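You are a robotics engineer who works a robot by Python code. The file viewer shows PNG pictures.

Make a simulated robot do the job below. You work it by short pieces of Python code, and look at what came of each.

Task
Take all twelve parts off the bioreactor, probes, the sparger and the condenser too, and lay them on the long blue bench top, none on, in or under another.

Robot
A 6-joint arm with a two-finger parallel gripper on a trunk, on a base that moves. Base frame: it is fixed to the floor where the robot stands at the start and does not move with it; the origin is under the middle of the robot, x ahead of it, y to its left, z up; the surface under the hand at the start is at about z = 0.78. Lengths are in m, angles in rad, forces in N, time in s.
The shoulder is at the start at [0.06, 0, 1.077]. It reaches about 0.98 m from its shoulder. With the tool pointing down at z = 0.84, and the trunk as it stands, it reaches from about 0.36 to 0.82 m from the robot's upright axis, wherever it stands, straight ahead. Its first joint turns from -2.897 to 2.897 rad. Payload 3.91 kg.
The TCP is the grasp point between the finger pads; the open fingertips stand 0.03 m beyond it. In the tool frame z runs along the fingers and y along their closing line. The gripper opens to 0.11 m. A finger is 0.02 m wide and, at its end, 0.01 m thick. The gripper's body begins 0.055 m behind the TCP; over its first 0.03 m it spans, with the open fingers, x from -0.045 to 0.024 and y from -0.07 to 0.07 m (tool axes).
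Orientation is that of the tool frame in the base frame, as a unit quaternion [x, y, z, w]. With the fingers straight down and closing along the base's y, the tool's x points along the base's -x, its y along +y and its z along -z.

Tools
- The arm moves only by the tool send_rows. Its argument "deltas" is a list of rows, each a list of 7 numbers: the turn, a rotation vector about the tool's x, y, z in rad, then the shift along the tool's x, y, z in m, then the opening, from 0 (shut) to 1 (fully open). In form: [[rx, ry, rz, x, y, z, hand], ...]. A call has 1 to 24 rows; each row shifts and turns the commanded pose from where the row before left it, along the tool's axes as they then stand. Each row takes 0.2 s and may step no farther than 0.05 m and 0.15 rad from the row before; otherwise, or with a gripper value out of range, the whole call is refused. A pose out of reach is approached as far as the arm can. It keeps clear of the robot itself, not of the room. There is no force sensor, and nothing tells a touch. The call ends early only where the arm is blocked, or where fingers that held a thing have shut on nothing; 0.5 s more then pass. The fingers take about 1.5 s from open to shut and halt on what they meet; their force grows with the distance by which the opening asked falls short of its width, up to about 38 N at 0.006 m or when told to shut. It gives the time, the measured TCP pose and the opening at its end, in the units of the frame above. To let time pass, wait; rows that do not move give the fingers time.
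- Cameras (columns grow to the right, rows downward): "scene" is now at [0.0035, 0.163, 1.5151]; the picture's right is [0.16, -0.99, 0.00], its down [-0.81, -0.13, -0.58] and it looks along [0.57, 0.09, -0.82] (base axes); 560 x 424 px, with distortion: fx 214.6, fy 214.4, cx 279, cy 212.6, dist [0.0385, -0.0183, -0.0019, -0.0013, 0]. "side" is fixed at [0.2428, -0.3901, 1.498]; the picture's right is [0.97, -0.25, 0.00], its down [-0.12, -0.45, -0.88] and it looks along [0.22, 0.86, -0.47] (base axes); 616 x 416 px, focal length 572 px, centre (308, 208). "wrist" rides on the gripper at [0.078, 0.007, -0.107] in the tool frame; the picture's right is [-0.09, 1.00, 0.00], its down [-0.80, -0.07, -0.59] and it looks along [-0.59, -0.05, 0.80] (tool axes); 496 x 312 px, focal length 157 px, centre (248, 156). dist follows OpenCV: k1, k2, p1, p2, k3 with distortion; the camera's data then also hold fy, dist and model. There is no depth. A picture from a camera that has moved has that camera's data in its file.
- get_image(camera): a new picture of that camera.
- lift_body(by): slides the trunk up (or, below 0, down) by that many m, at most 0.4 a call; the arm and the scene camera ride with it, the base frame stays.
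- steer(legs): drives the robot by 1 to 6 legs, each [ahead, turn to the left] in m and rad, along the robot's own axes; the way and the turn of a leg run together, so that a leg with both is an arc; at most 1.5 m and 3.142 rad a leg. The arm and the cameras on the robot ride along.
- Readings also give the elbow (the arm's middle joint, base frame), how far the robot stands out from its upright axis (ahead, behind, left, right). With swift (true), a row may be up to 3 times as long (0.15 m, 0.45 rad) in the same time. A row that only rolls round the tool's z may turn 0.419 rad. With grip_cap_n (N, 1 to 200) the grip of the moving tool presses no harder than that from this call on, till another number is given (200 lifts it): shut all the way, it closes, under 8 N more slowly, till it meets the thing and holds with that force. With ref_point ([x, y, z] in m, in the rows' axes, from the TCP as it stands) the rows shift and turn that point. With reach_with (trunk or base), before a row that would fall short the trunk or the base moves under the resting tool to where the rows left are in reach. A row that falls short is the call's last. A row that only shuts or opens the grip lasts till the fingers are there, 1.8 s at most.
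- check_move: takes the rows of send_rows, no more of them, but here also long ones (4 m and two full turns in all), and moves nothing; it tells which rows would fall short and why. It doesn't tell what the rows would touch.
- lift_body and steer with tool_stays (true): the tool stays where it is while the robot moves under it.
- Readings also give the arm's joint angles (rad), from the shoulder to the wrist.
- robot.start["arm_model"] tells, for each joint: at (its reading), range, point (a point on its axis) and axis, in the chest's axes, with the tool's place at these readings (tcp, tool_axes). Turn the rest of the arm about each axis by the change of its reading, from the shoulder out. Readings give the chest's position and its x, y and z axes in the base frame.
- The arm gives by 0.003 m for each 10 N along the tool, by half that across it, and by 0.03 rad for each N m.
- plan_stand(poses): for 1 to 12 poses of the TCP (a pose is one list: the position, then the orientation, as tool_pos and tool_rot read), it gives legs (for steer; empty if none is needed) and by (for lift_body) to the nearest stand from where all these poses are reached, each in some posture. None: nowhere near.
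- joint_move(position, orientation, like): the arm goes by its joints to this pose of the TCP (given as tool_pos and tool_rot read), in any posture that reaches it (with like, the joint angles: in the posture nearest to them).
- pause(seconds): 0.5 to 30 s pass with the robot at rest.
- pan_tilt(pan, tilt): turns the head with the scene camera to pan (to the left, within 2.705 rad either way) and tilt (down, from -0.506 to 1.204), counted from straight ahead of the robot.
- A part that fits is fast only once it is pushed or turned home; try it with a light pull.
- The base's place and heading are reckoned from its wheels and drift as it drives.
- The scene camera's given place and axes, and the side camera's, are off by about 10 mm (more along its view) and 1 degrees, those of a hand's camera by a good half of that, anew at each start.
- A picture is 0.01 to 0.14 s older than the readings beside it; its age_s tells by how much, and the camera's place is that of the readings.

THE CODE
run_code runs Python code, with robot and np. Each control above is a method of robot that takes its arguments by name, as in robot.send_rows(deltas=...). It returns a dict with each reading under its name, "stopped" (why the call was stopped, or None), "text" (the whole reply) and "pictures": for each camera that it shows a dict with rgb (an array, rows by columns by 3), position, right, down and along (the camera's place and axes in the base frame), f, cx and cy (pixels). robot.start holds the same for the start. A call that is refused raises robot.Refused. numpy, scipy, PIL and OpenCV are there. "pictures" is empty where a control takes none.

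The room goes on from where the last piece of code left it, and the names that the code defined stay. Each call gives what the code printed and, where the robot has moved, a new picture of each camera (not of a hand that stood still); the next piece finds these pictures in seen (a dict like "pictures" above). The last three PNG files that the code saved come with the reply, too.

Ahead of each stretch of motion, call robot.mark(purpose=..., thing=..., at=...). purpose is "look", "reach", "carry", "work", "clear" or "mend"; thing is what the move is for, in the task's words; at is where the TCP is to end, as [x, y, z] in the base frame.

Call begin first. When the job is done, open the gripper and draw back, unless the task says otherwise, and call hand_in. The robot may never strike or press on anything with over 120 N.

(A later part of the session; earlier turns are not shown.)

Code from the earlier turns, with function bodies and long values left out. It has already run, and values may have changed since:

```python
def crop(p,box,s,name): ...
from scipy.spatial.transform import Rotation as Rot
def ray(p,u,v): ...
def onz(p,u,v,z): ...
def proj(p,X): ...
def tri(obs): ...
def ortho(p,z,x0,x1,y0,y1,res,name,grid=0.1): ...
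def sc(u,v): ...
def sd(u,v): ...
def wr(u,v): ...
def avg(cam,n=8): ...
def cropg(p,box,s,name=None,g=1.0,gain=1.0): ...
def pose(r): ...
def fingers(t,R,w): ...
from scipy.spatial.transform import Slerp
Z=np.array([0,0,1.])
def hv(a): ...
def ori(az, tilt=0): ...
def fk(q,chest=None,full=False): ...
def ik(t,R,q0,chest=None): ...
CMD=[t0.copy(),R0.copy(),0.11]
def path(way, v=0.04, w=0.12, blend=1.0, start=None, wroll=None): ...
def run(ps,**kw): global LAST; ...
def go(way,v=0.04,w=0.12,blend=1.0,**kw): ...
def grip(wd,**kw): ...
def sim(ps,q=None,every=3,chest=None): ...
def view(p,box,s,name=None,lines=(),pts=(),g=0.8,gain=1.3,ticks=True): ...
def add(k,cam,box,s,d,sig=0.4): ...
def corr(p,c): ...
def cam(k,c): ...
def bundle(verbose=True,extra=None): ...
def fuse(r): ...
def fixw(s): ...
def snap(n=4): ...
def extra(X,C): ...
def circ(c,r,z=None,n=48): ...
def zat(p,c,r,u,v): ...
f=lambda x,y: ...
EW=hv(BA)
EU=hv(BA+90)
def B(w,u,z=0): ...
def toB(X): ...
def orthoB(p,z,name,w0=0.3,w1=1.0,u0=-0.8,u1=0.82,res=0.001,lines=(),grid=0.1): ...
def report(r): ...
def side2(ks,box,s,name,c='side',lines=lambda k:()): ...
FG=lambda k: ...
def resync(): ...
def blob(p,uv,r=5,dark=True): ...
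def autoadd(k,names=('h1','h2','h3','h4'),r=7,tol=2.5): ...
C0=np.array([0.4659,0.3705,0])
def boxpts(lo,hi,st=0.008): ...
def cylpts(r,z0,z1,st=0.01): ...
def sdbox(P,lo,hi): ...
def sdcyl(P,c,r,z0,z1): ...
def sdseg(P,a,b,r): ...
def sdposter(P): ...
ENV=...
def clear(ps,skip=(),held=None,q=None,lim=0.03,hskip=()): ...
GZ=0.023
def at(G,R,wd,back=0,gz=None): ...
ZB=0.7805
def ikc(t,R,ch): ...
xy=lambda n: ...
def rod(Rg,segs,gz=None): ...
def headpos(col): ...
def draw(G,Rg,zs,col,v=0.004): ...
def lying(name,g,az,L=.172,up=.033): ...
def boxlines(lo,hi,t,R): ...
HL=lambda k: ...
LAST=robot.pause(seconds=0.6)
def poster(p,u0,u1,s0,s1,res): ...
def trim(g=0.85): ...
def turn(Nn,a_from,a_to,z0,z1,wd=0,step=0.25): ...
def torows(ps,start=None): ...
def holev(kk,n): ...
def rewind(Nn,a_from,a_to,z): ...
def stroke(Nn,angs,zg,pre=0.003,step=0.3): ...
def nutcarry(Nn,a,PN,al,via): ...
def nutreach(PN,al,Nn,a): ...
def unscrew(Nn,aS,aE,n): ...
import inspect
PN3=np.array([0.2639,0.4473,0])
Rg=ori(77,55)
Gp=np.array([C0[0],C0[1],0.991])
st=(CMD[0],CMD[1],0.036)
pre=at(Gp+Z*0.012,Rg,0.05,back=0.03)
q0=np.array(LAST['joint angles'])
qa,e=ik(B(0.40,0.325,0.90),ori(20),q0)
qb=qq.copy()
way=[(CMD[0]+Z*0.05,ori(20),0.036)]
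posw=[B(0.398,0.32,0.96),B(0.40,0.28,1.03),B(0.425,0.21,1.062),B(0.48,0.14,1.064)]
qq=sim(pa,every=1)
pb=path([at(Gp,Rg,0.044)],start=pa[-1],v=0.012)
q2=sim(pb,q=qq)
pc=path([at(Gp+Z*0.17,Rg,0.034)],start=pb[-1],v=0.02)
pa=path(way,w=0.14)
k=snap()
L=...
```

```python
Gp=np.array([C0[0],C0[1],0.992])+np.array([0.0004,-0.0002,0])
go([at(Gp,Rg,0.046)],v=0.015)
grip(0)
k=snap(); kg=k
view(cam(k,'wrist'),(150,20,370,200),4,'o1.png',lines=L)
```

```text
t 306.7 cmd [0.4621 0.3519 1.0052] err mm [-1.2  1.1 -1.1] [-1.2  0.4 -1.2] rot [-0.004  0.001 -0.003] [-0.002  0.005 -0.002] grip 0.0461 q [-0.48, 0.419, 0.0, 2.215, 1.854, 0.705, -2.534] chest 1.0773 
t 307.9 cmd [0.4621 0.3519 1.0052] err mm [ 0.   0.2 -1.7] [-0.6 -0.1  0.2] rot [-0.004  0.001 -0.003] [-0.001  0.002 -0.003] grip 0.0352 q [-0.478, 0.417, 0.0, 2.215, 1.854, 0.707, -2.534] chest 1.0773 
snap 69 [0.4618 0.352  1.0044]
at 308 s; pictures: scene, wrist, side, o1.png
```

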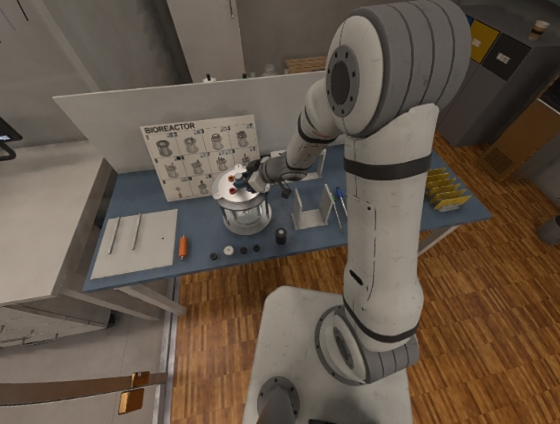

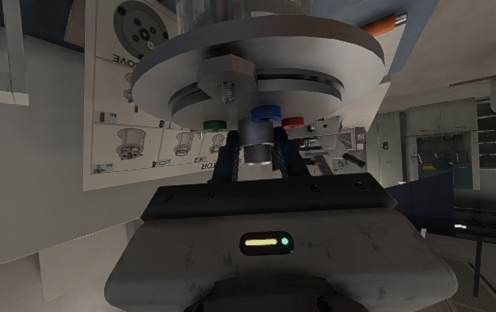

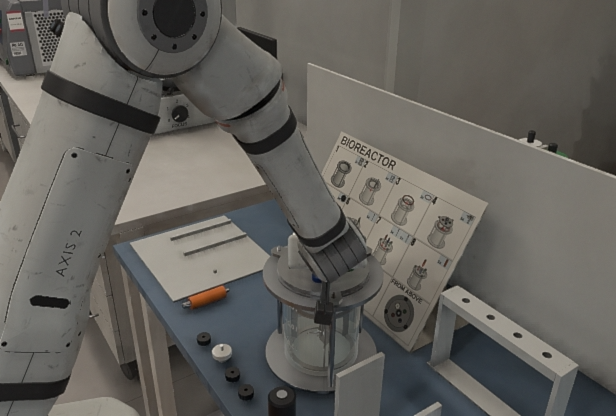

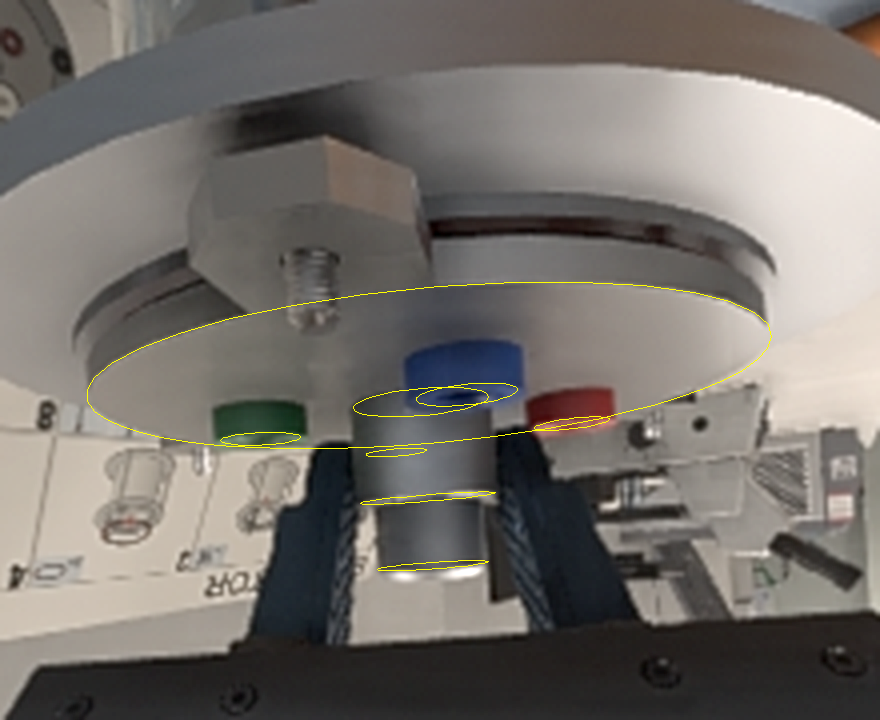

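```python
robot.mark(purpose='work',thing='head plate',at=[float(x) for x in at(Gp+Z*0.16,Rg,0)[0]])
go([at(Gp+Z*0.011,Rg,0)],v=0.0025,blend=0.7)
k=snap()
view(cam(k,'wrist'),(150,20,370,200),4,'o1.png',lines=[l+Z*0.011 for l in L])
```

```text
t 309.4 cmd [0.4621 0.3519 1.0162] err mm [0.7 0.4 0.9] [-0.4 -0.8  0.6] rot [-0.002  0.01  -0.003] [-0.001  0.011 -0.002] grip 0.0352 q [-0.478, 0.387, 0.0, 2.208, 1.803, 0.691, -2.471] chest 1.0763 
snap 70 [0.4622 0.3517 1.0169]
at 309 s; pictures: scene, wrist, side, o1.png
```

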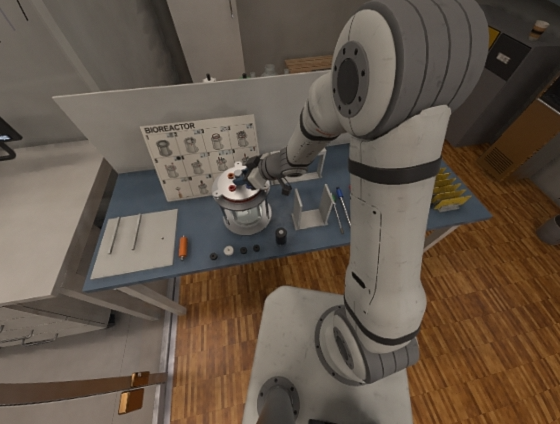

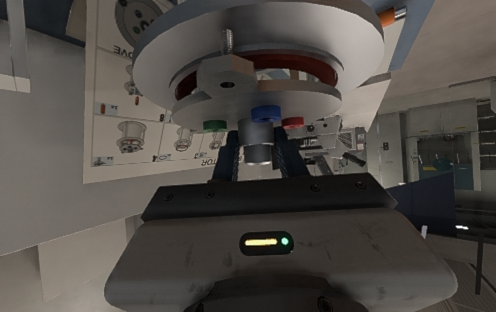

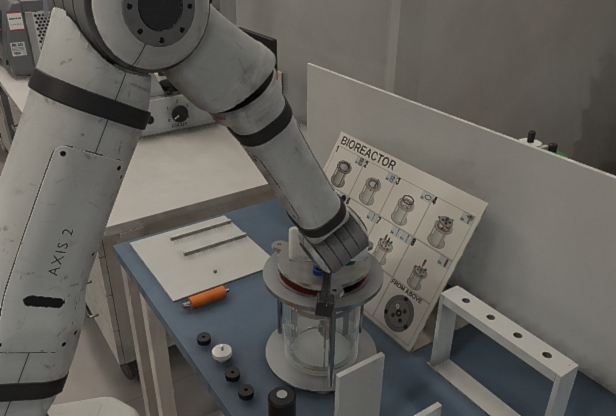

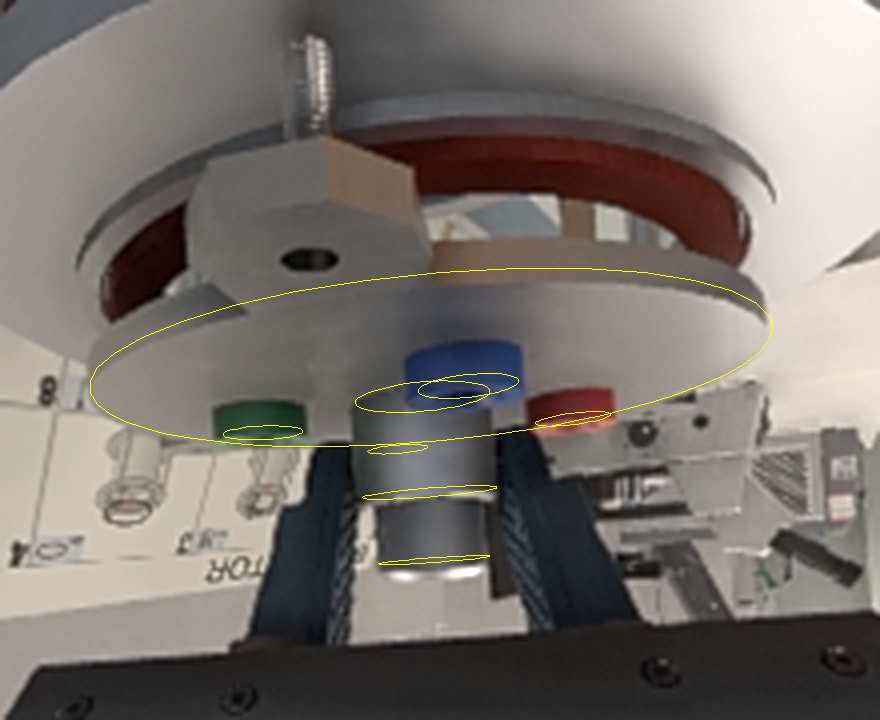

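```python
go([at(Gp+Z*0.055,Rg,0)],v=0.009,blend=1)
k1=snap()
view(cam(k1,'wrist'),(130,0,390,160),5,'o1.png')
view(cam(k1,'side'),(240,190,420,400),5,'o2.png')
```

```text
t 311.1 cmd [0.4621 0.3519 1.0602] err mm [0.5 0.5 0.8] [-0.3 -0.4  1.2] rot [-0.005 -0.001 -0.002] [-0.001 -0.002 -0.003] grip 0.0352 q [-0.476, 0.297, 0.0, 2.185, 1.679, 0.682, -2.307] chest 1.0763 
snap 71 [0.4622 0.352  1.0612]
at 311 s; pictures: scene, wrist, side, o1.png, o2.png
```

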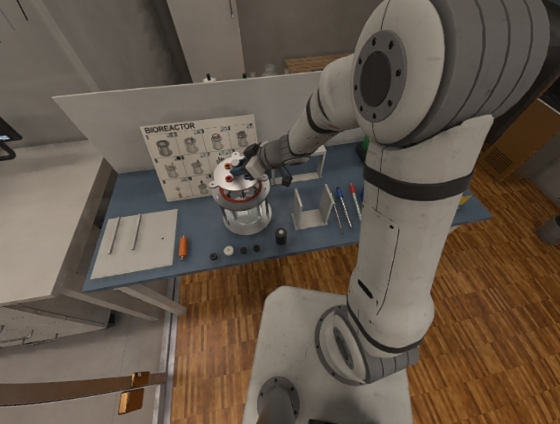

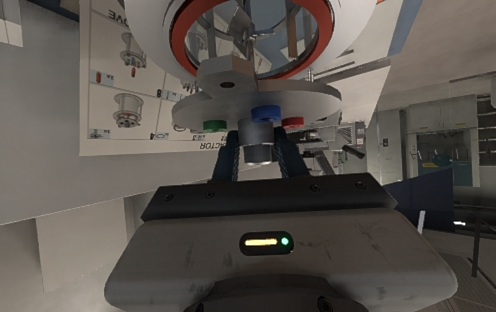

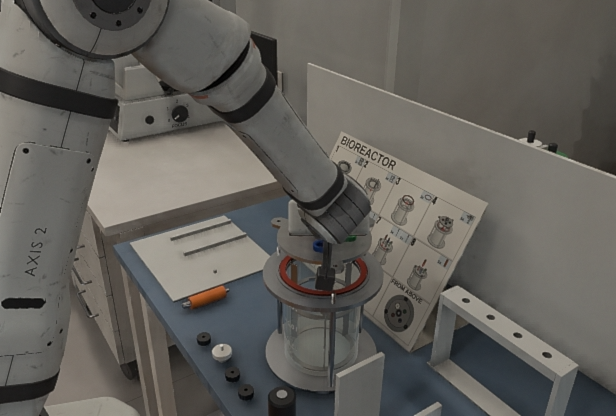

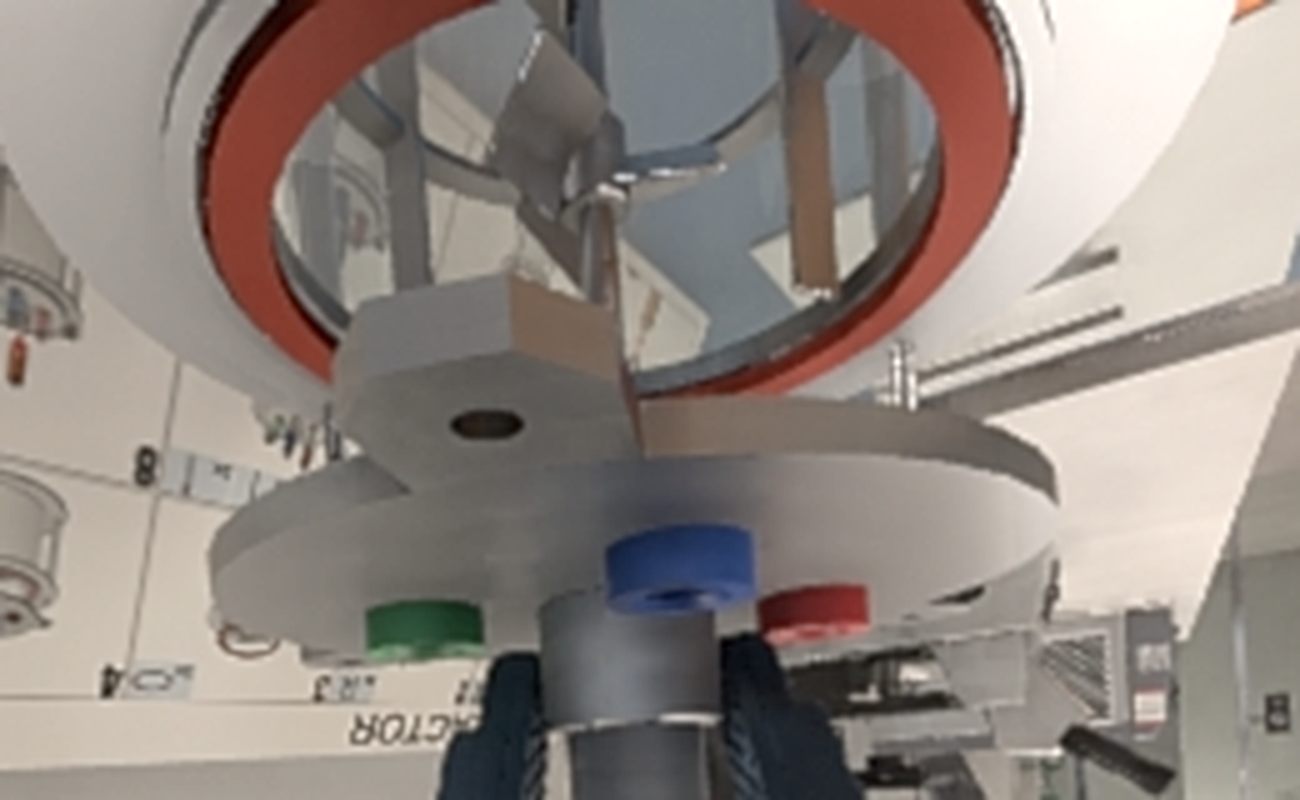

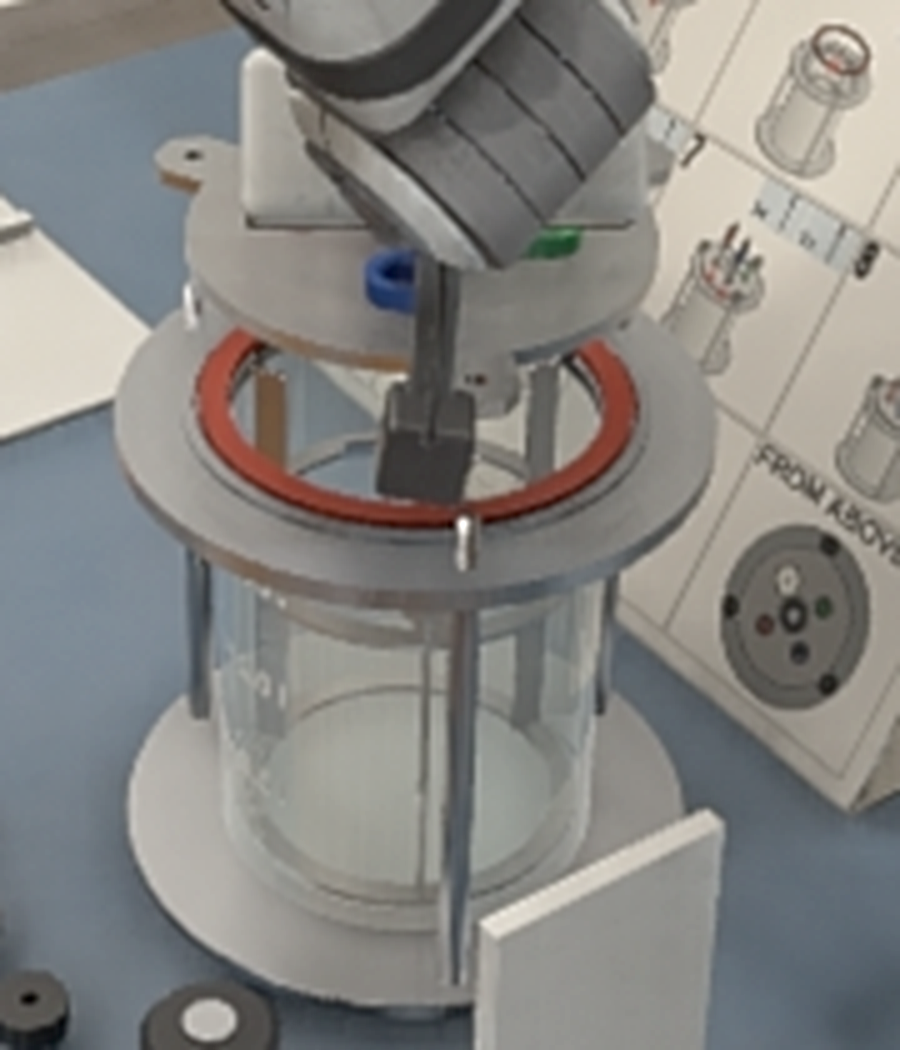

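```python
go([at(Gp+Z*0.17,Rg,0)],v=0.02,blend=1.2)
k2=snap()
ax=[np.array([C0+Z*0.9,C0+Z*1.14])]+[circ(C0,0.025,z) for z in (1.0,)]
view(cam(k2,'wrist'),(130,0,390,160),4,'o1.png',lines=ax)
view(cam(k2,'side'),(240,140,420,340),5,'o2.png',lines=ax)
view(cam(k2,'scene'),(180,110,300,250),7,'o3.png',lines=ax)
```

```text
t 313.3 cmd [0.4621 0.3519 1.1752] err mm [ 1.  -1.6 -0.9] [-0.2 -2.7 -0.6] rot [-0.001 -0.002 -0.002] [-0.002 -0.001 -0.002] grip 0.0352 q [-0.471, 0.112, 0.0, 2.059, 1.299, 0.712, -1.82] chest 1.0763 
snap 72 [0.4625 0.3498 1.1744]
at 313 s; pictures: scene, wrist, side, o1.png, o2.png, o3.png
```

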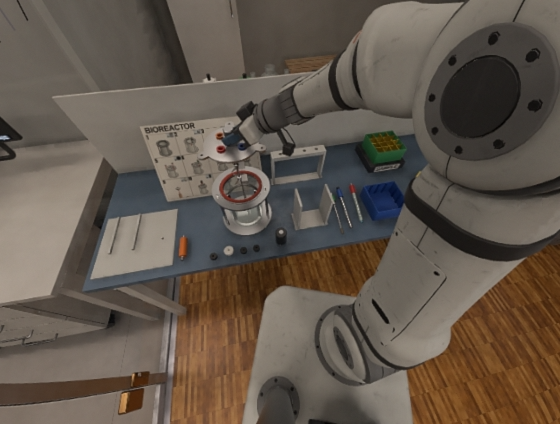

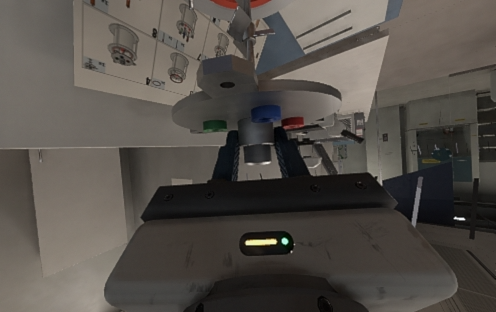

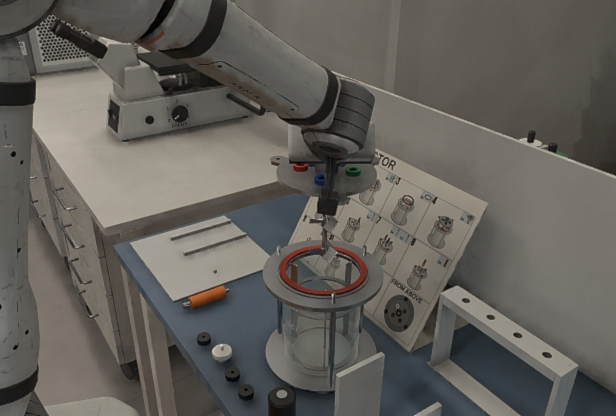

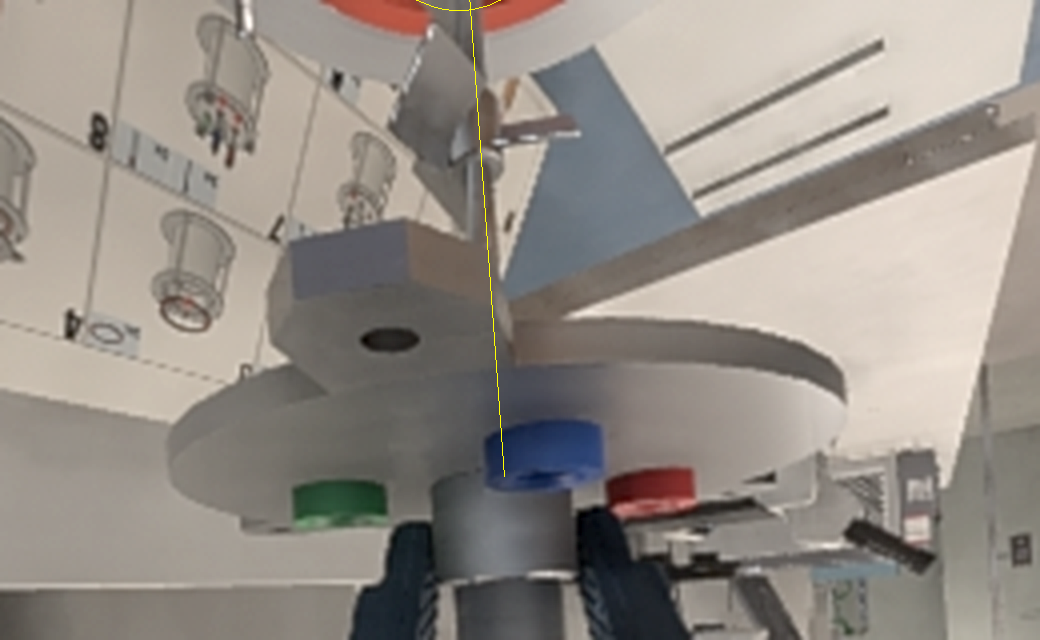

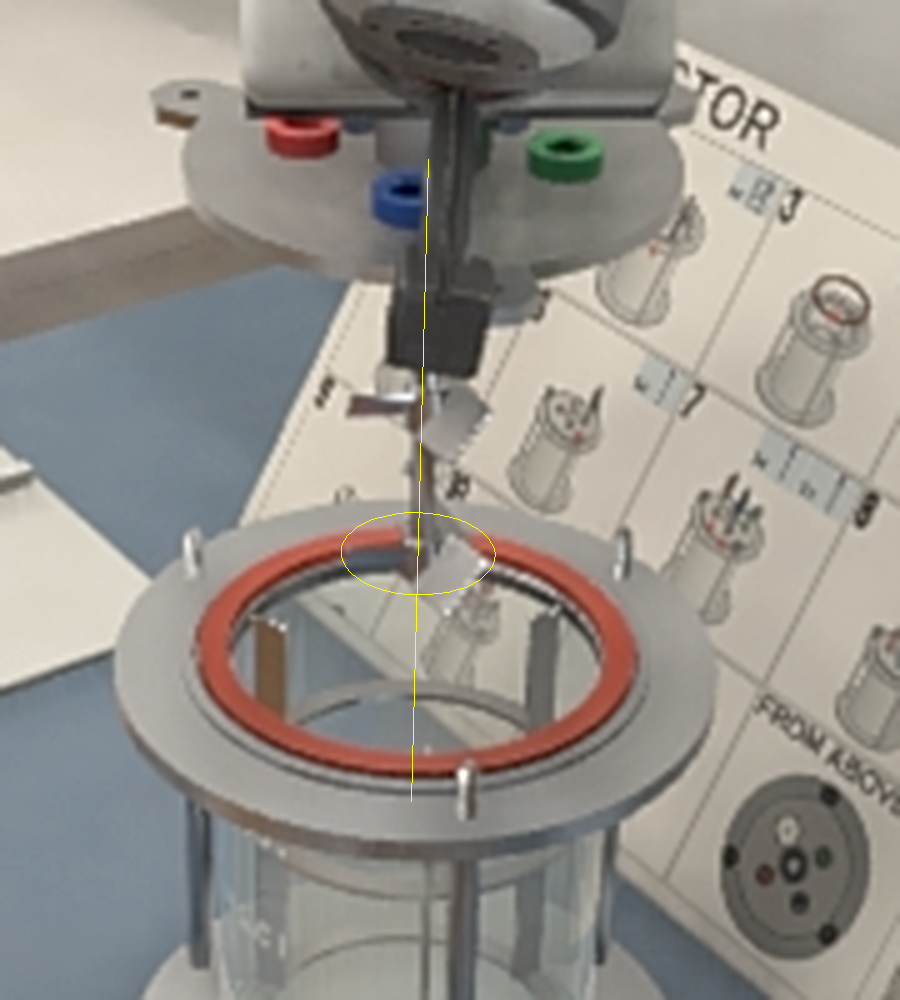

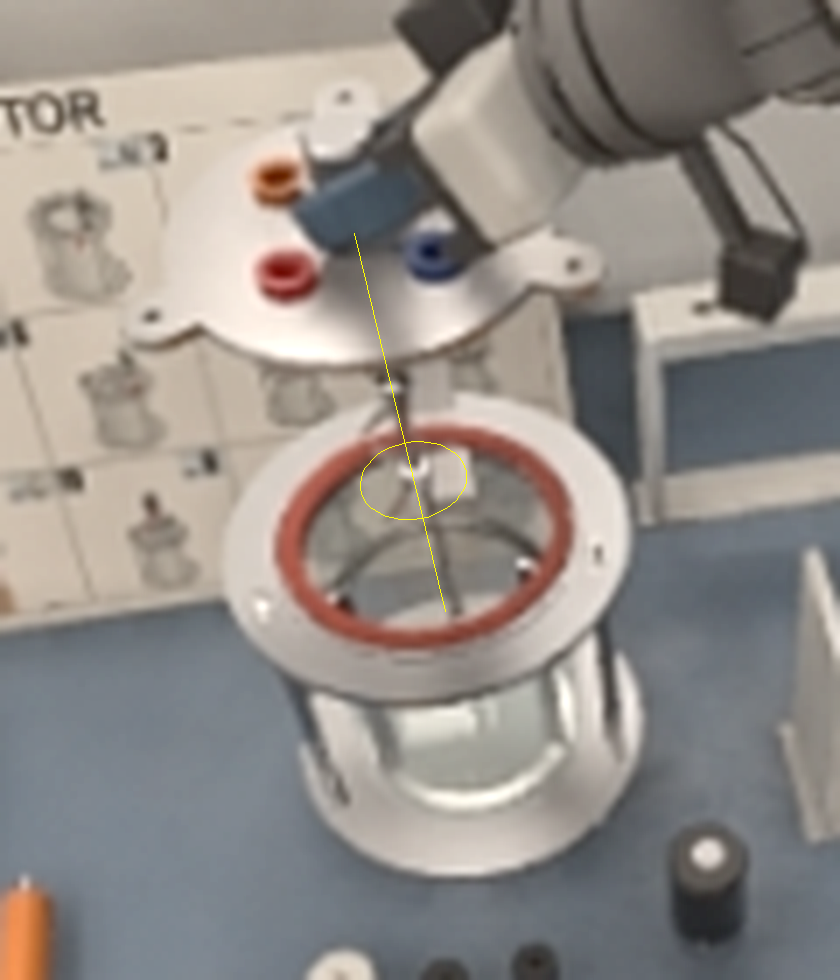

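```python
Gz=0.9912
Pw=[cylpts(0.076,0.9645,0.972),circ([0,0,0],0.05,0.972),cylpts(0.018,0.972,0.996),cylpts(0.014,0.996,1.014),cylpts(0.004,0.819,0.964),cylpts(0.025,0.823,0.835),cylpts(0.025,0.88,0.892)]
for x in (20,135,265): Pw.append(cylpts(0.0135,0.9645,0.972)+0.0875*hv(x))
Pw=np.concatenate(Pw)-Z*Gz
heldP=Pw@Rg+Z*GZ
ENV.pop('plate',None); ENV.pop('hub',None)
ENV['oring']=lambda P: sdcyl(P,C0,0.072,0.955,0.965)
ENV['studs']=lambda P: np.min([sdcyl(P,C0+0.0875*hv(x),0.003,0.96,0.979) for x in (20,135,265)],axis=0)
def platepose(azp,tilt,w,u):
    R=ori(azp,tilt); cen=(np.array([0,0,0.968-Gz])@Rg+Z*GZ)@R.T
    t=B(w,u,0)-cen; t[2]=ZB+0.0005-(heldP@R.T)[:,2].min(); return t,R
tp,Rp=platepose(31,-14,0.615,0.377)
W=heldP@Rp.T+tp; print(tp,toB(tp)); print('extent w',(W@EW).min(),(W@EW).max(),'u',(W@EU).min(),(W@EU).max())
print('rim low',W[Pw[:,2]>-0.03][:,2].min(),'imp low',W[Pw[:,2]<-0.15][:,2].min())
q0=np.array(LAST['joint angles']); 
pd=path([(tp+Z*0.2,Rp,0)]); qb=sim(pd,every=100)
way=[]
for s,pw in zip([0.25,0.6],[B(0.575,0.25,1.18),B(0.62,0.345,1.145)]):
    way.append((pw,fk(q0+(qb-q0)*s)[1],0))
way+=[(tp+Z*0.17+EU*0.008,Rp,0),(tp+Z*0.018,Rp,0)]
pd=path(way,v=0.025,w=0.09,blend=1.5)
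pe=path([(tp,Rp,0)],v=0.004,blend=0.5,start=pd[-1])
clear(pd+pe,held=heldP,lim=0.05); sim(pd+pe); print(len(pd))
```

```text
[0.4713 0.5794 0.8869] [0.6417 0.3821 0.8869]
extent w 0.47208871261417845 0.662624909726926 u 0.29484093744679923 0.4664246571227889
rim low 0.7841495138080063 imp low 0.7809999999999999
0 [0.462 0.357 1.173] [-0.49  0.12  0.    2.04  1.26  0.68 -1.75] dq 0.07 
12 [0.471 0.575 1.089] [-0.92  1.2   0.    0.2   0.09  1.94  0.39] dq 0.46 ERR 0.002
13 [0.471 0.579 1.087] [-0.93  1.2   0.    0.2   0.1   1.95  0.41] dq 0.02 ERR 0.009
clearances: held-bench 0mm@35, held-studs 16mm@7, held-mat 20mm@35, held-oring 25mm@0, held-flange 28mm@0, held-stand 30mm@0, held-foot 38mm@35, held-poster 43mm@35, held-cond 48mm@35
0 [0.462 0.355 1.175] [-0.48  0.12  0.    2.04  1.28  0.72 -1.79] dq 0.03 
3 [0.457 0.399 1.178] [-0.54  0.22  0.    1.87  1.11  0.86 -1.5 ] dq 0.11 
6 [0.456 0.452 1.173] [-0.62  0.37  0.    1.63  0.92  1.02 -1.15] dq 0.13 
9 [0.46  0.5   1.157] [-0.7   0.54  0.    1.35  0.69  1.19 -0.76] dq 0.12 
12 [0.464 0.539 1.139] [-0.77  0.72  0.    1.06  0.54  1.38 -0.44] dq 0.10 
15 [0.465 0.555 1.113] [-0.83  0.81  0.    0.92  0.37  1.44 -0.14] dq 0.10 
18 [0.467 0.57  1.086] [-0.89  0.94  0.    0.72  0.22  1.58  0.14] dq 0.09 
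21 [0.468 0.584 1.056] [-0.93  1.22  0.    0.24  0.12  1.88  0.38] dq 0.22 
24 [0.47  0.584 0.991] [-0.93  1.2   0.    0.47  0.09  1.7   0.39] dq 0.11 
27 [0.471 0.58  0.921] [-0.93  1.22  0.    0.61  0.09  1.54  0.37] dq 0.04 
30 [0.471 0.579 0.903] [-0.93  1.24  0.    0.62  0.09  1.51  0.37] dq 0.00 
33 [0.471 0.579 0.892] [-0.93  1.25  0.    0.63  0.09  1.49  0.37] dq 0.01 
35 [0.471 0.579 0.887] [-0.93  1.26  0.    0.63  0.09  1.48  0.37] dq 0.00 
30
at 313 s; pictures: none, as the robot has not moved
```

```python
tp,Rp=platepose(31,-15,0.606,0.376)
W=heldP@Rp.T+tp; print(tp,toB(tp)); print('extent w',(W@EW).min(),(W@EW).max(),'u',(W@EU).min(),(W@EU).max())
print('rim low',W[Pw[:,2]>-0.03][:,2].min(),'imp low',W[Pw[:,2]<-0.15][:,2].min())
sl=Slerp([0,1],Rot.from_matrix([Rg,Rp]))
way=[(B(0.572,0.25,1.182),sl(0.2).as_matrix(),0),(B(0.603,0.345,1.15),sl(0.45).as_matrix(),0),(B(0.622,0.386,1.06),sl(0.72).as_matrix(),0),(tp+Z*0.06,sl(0.97).as_matrix(),0),(tp+Z*0.016,Rp,0)]
pd=path(way,v=0.028,w=0.09,blend=1.5)
pe=path([(tp,Rp,0)],v=0.004,blend=0.5,start=pd[-1])
clear(pd+pe,held=heldP,lim=0.05); sim(pd+pe); print(len(pd))
print(robot.check_move(deltas=torows(pd[:24]))['text'])
```

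```text
[0.4637 0.5757 0.8842] [0.6333 0.3812 0.8842]
extent w 0.46256727179551754 0.6537313845841182 u 0.2936801858956471 0.4652953310449749
rim low 0.7815249246445858 imp low 0.7809999999999999
clearances: held-bench 1mm@25, held-studs 12mm@6, held-flange 16mm@8, held-mat 19mm@25, held-stand 21mm@7, held-oring 23mm@6, held-foot 31mm@25, held-cond 48mm@25, body-flange 50mm@19
0 [0.462 0.356 1.176] [-0.49  0.11  0.    2.05  1.27  0.69 -1.77] dq 0.05 
3 [0.454 0.411 1.18 ] [-0.65  0.16  0.    1.9   0.87  0.59 -1.18] dq 0.27 
6 [0.449 0.483 1.165] [-0.81  0.32  0.    1.64  0.38  0.69 -0.48] dq 0.20 
9 [0.449 0.541 1.13 ] [-0.91  0.53  0.    1.36  0.16  0.92 -0.08] dq 0.10 
12 [0.451 0.57  1.069] [-0.94  0.75  0.    1.12  0.1   1.15  0.13] dq 0.08 
15 [0.458 0.576 0.994] [-0.94  0.97  0.    0.9   0.09  1.35  0.27] dq 0.08 
18 [0.464 0.576 0.918] [-0.93  1.18  0.    0.7   0.1   1.49  0.36] dq 0.06 
21 [0.464 0.576 0.898] [-0.93  1.22  0.    0.68  0.1   1.49  0.37] dq 0.00 
24 [0.464 0.576 0.886] [-0.93  1.23  0.    0.68  0.1   1.47  0.37] dq 0.01 
25 [0.464 0.576 0.884] [-0.93  1.24  0.    0.68  0.1   1.47  0.37] dq 0.00 
21
every row is in reach
at 313 s; pictures: scene, wrist, side
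```

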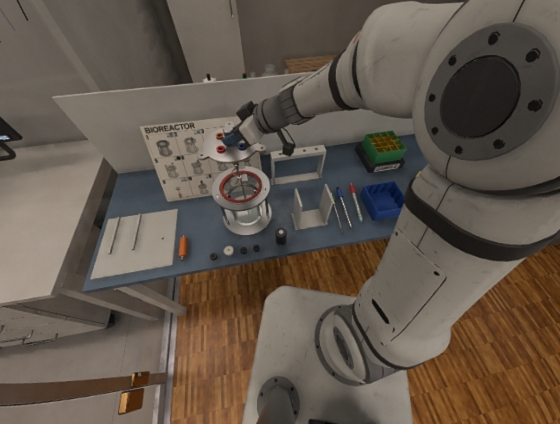

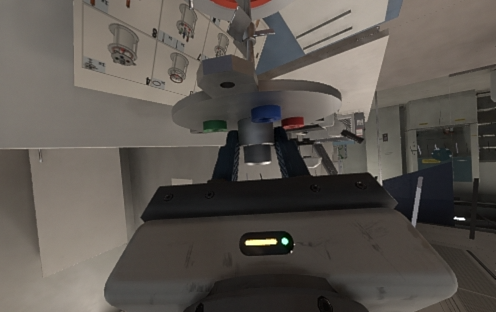

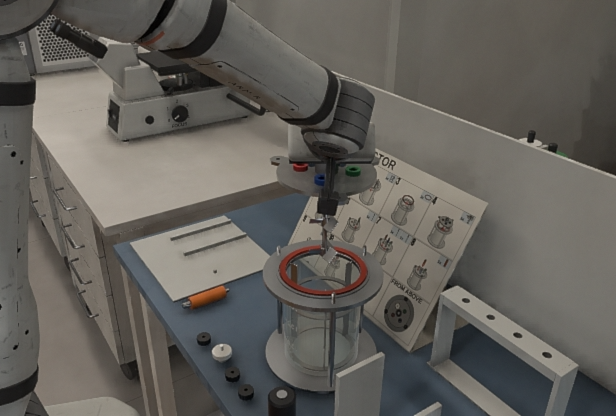

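```python
way=[(B(0.572,0.25,1.2),sl(0.2).as_matrix(),0),(B(0.603,0.352,1.172),sl(0.45).as_matrix(),0),(B(0.622,0.39,1.075),sl(0.72).as_matrix(),0),(tp+Z*0.04,Rp,0)]
pd=path(way,v=0.026,w=0.085,blend=1.5)
clear(pd,held=heldP,lim=0.05); print(len(pd))
assert len(pd)<=24
robot.mark(purpose='carry',thing='head plate',at=[float(x) for x in tp])
run(pd)
k=snap()
def plines(k,Rg=Rg):
    t,R=fuse(LAST); f=lambda P:((P-Z*Gz)@Rg+Z*GZ)@R.T+t
    O=np.zeros(3)
    return [f(circ(O,0.076,0.972)),f(circ(O,0.014,1.014)),f(circ(O,0.025,0.828)),f(np.array([Z*0.819,Z*0.97]))]
view(cam(k,'wrist'),(130,0,390,200),4,'o1.png',lines=plines(k))
view(cam(k,'side'),(160,190,360,370),5,'o2.png',lines=plines(k))
```

```text
clearances: held-flange 26mm@17, held-oring 26mm@0, held-stand 30mm@20, held-studs 31mm@6, held-bench 40mm@20
21
t 318.9 cmd [0.4637 0.5757 0.9242] err mm [-1.3 -0.2  2.8] [-2.2 -1.4  2.8] rot [ 0.     0.003 -0.007] [ 0.001  0.001 -0.004] grip 0.0352 q [-0.932, 1.18, 0.0, 0.679, 0.098, 1.527, 0.37] chest 1.0763 
snap 73 [0.4619 0.5749 0.927 ]
at 319 s; pictures: scene, wrist, side, o1.png, o2.png
```

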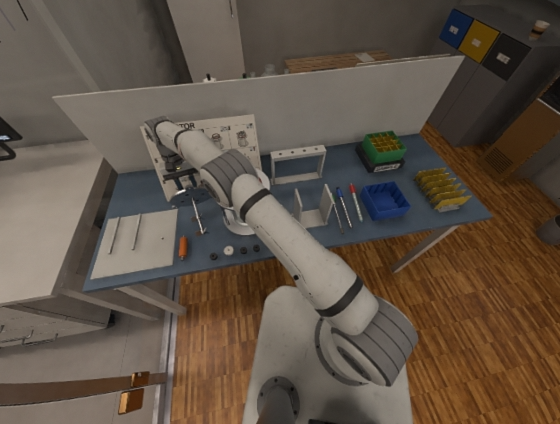

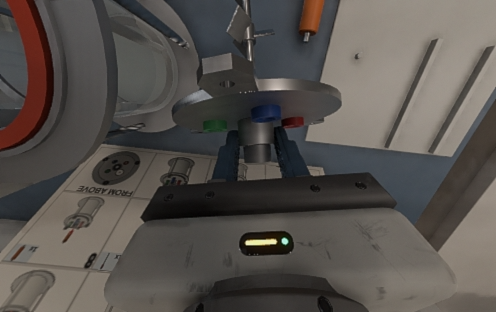

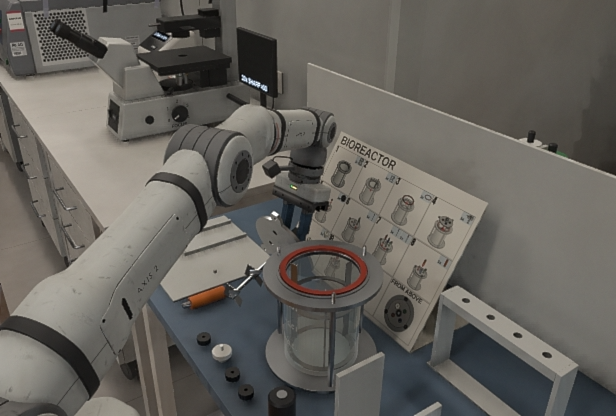

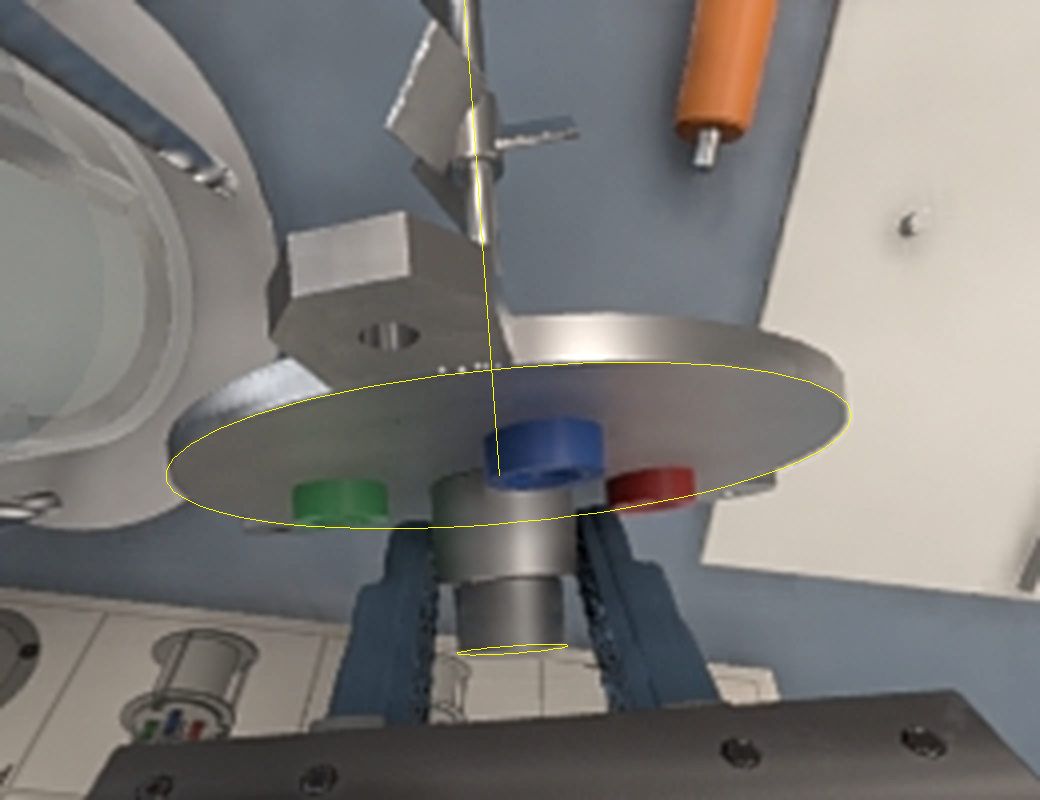

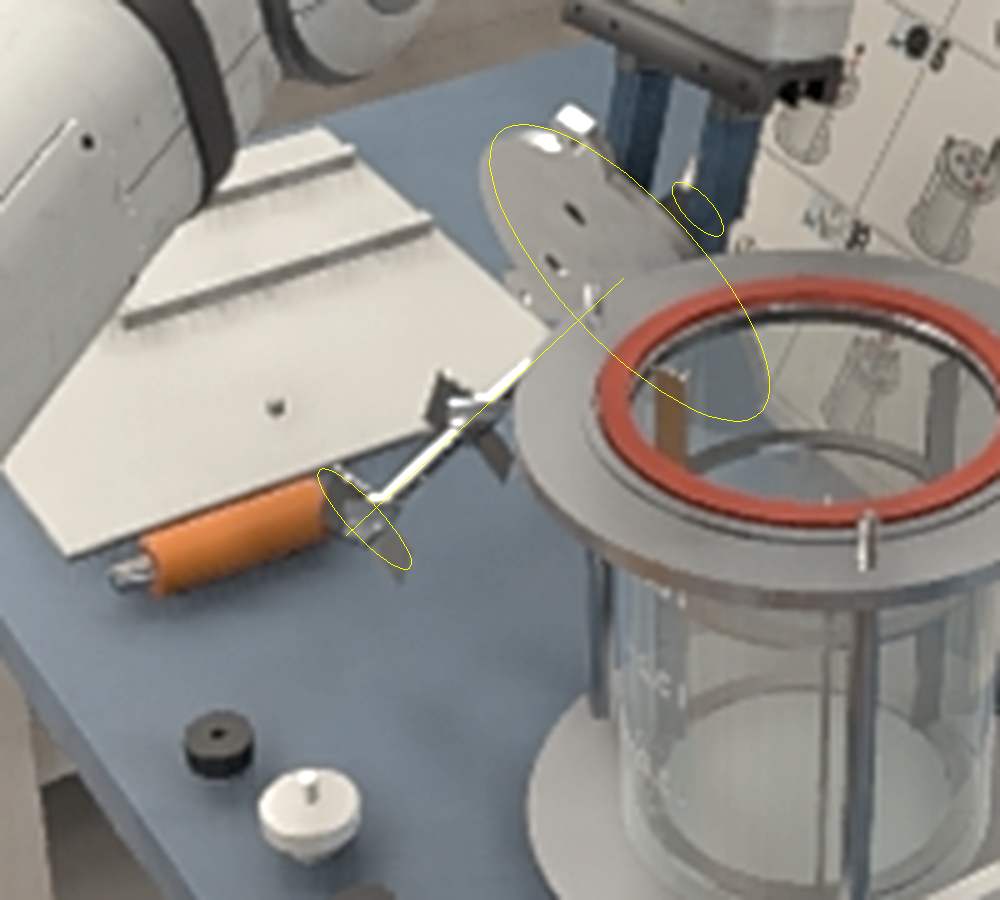

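```python
p1=path([(tp+Z*0.008,Rp,0)],v=0.012,blend=0.7)
p2=path([(tp-Z*0.003,Rp,0)],v=0.003,blend=0.5,start=p1[-1])
run(p1+p2)
k=snap()
view(cam(k,'wrist'),(130,0,390,200),4,'o1.png',lines=plines(k))
view(cam(k,'side'),(160,190,360,370),5,'o2.png',lines=plines(k))
```

```text
t 321.0 cmd [0.4637 0.5757 0.8812] err mm [0.5 0.3 1.4] [-0.5 -1.7  2.1] rot [ 0.     0.003 -0.007] [ 0.001  0.    -0.003] grip 0.0352 q [-0.93, 1.234, 0.0, 0.688, 0.098, 1.464, 0.363] chest 1.0764 
snap 74 [0.4637 0.575  0.8829]
at 321 s; pictures: scene, wrist, side, o1.png, o2.png
```

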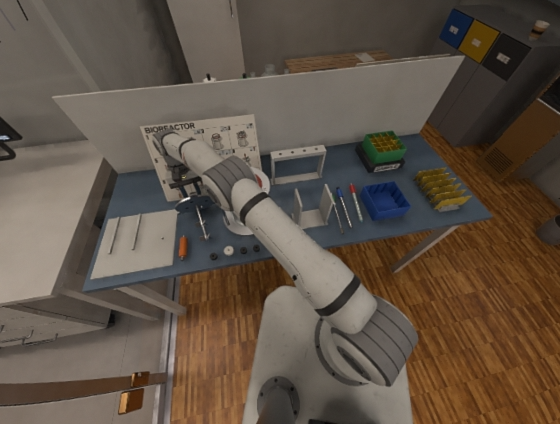

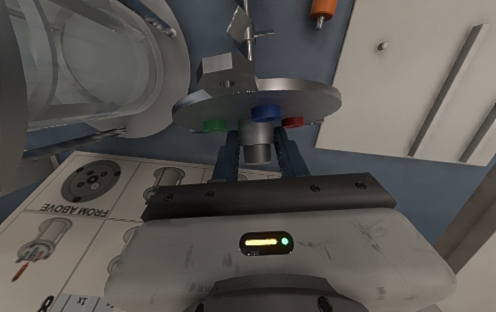

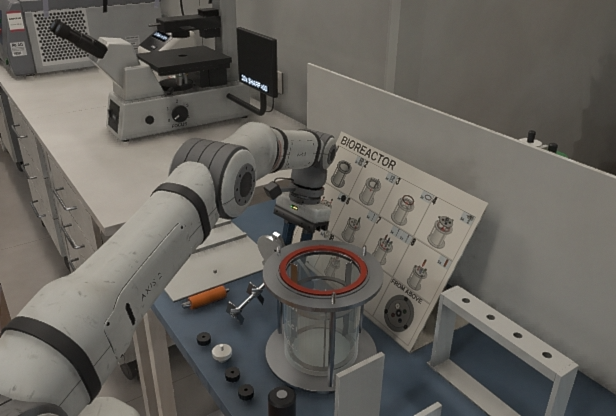

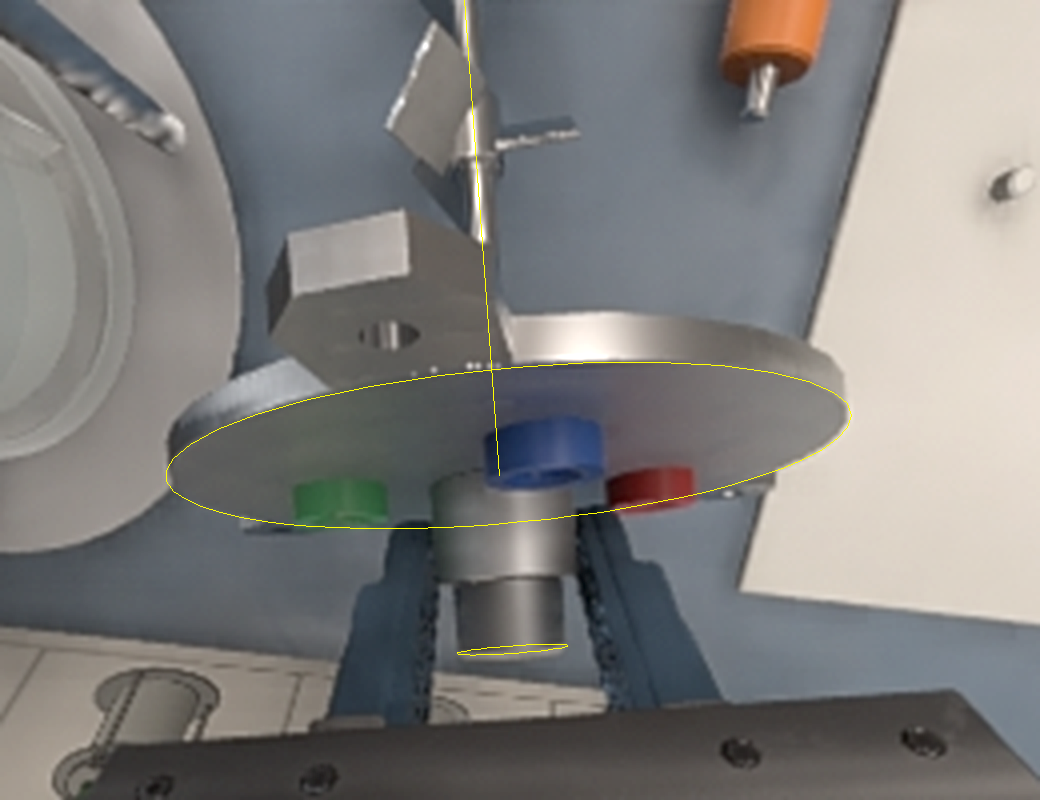

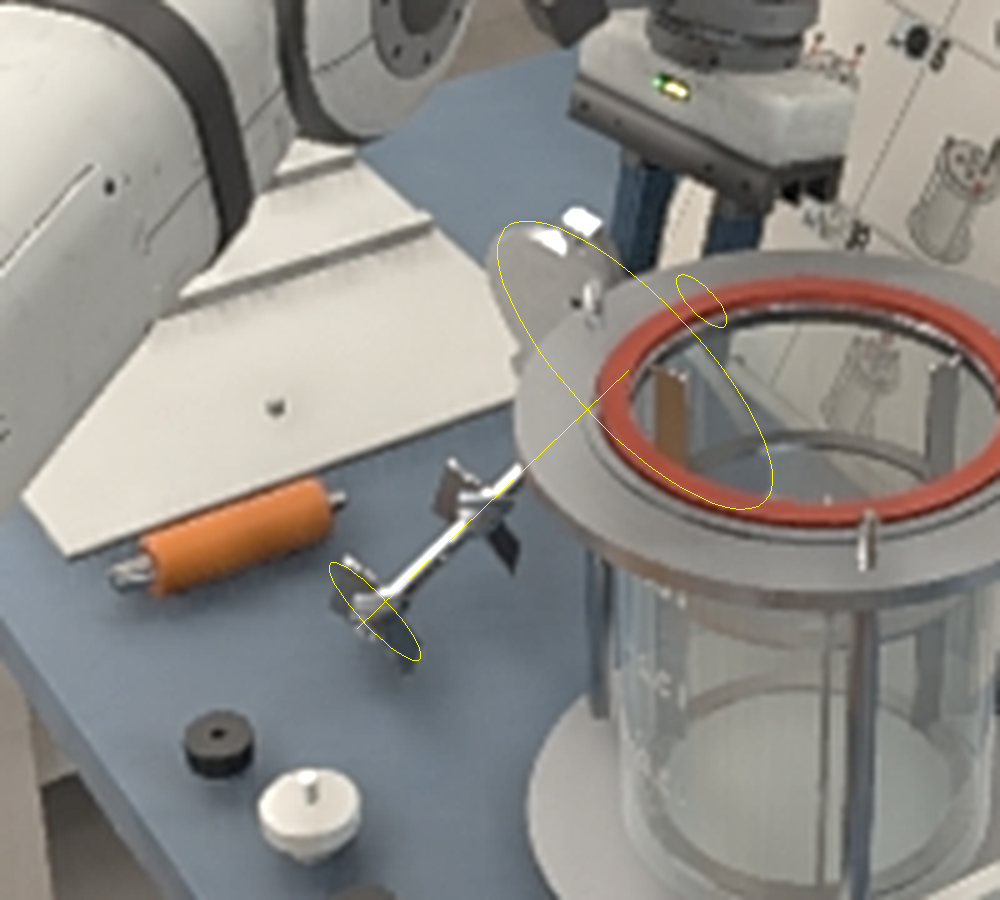

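```python
robot.mark(purpose='clear',thing='head plate',at=[float(x) for x in CMD[0]])
run([(CMD[0],CMD[1],0.04),(CMD[0],CMD[1],0.046)])
k=snap()
view(cam(k,'wrist'),(130,0,390,200),4,'o1.png',lines=plines(k))
view(cam(k,'side'),(160,190,360,370),5,'o2.png',lines=plines(k))
```

```text
t 322.2 cmd [0.4637 0.5757 0.8812] err mm [-2.5 -1.   1.5] [-2.3 -1.4  0.7] rot [-0.     0.004 -0.007] [ 0.002  0.005 -0.005] grip 0.0459 q [-0.932, 1.236, 0.0, 0.688, 0.099, 1.466, 0.363] chest 1.0763 
snap 75 [0.4613 0.5745 0.8823]
at 322 s; pictures: scene, wrist, side, o1.png, o2.png
```

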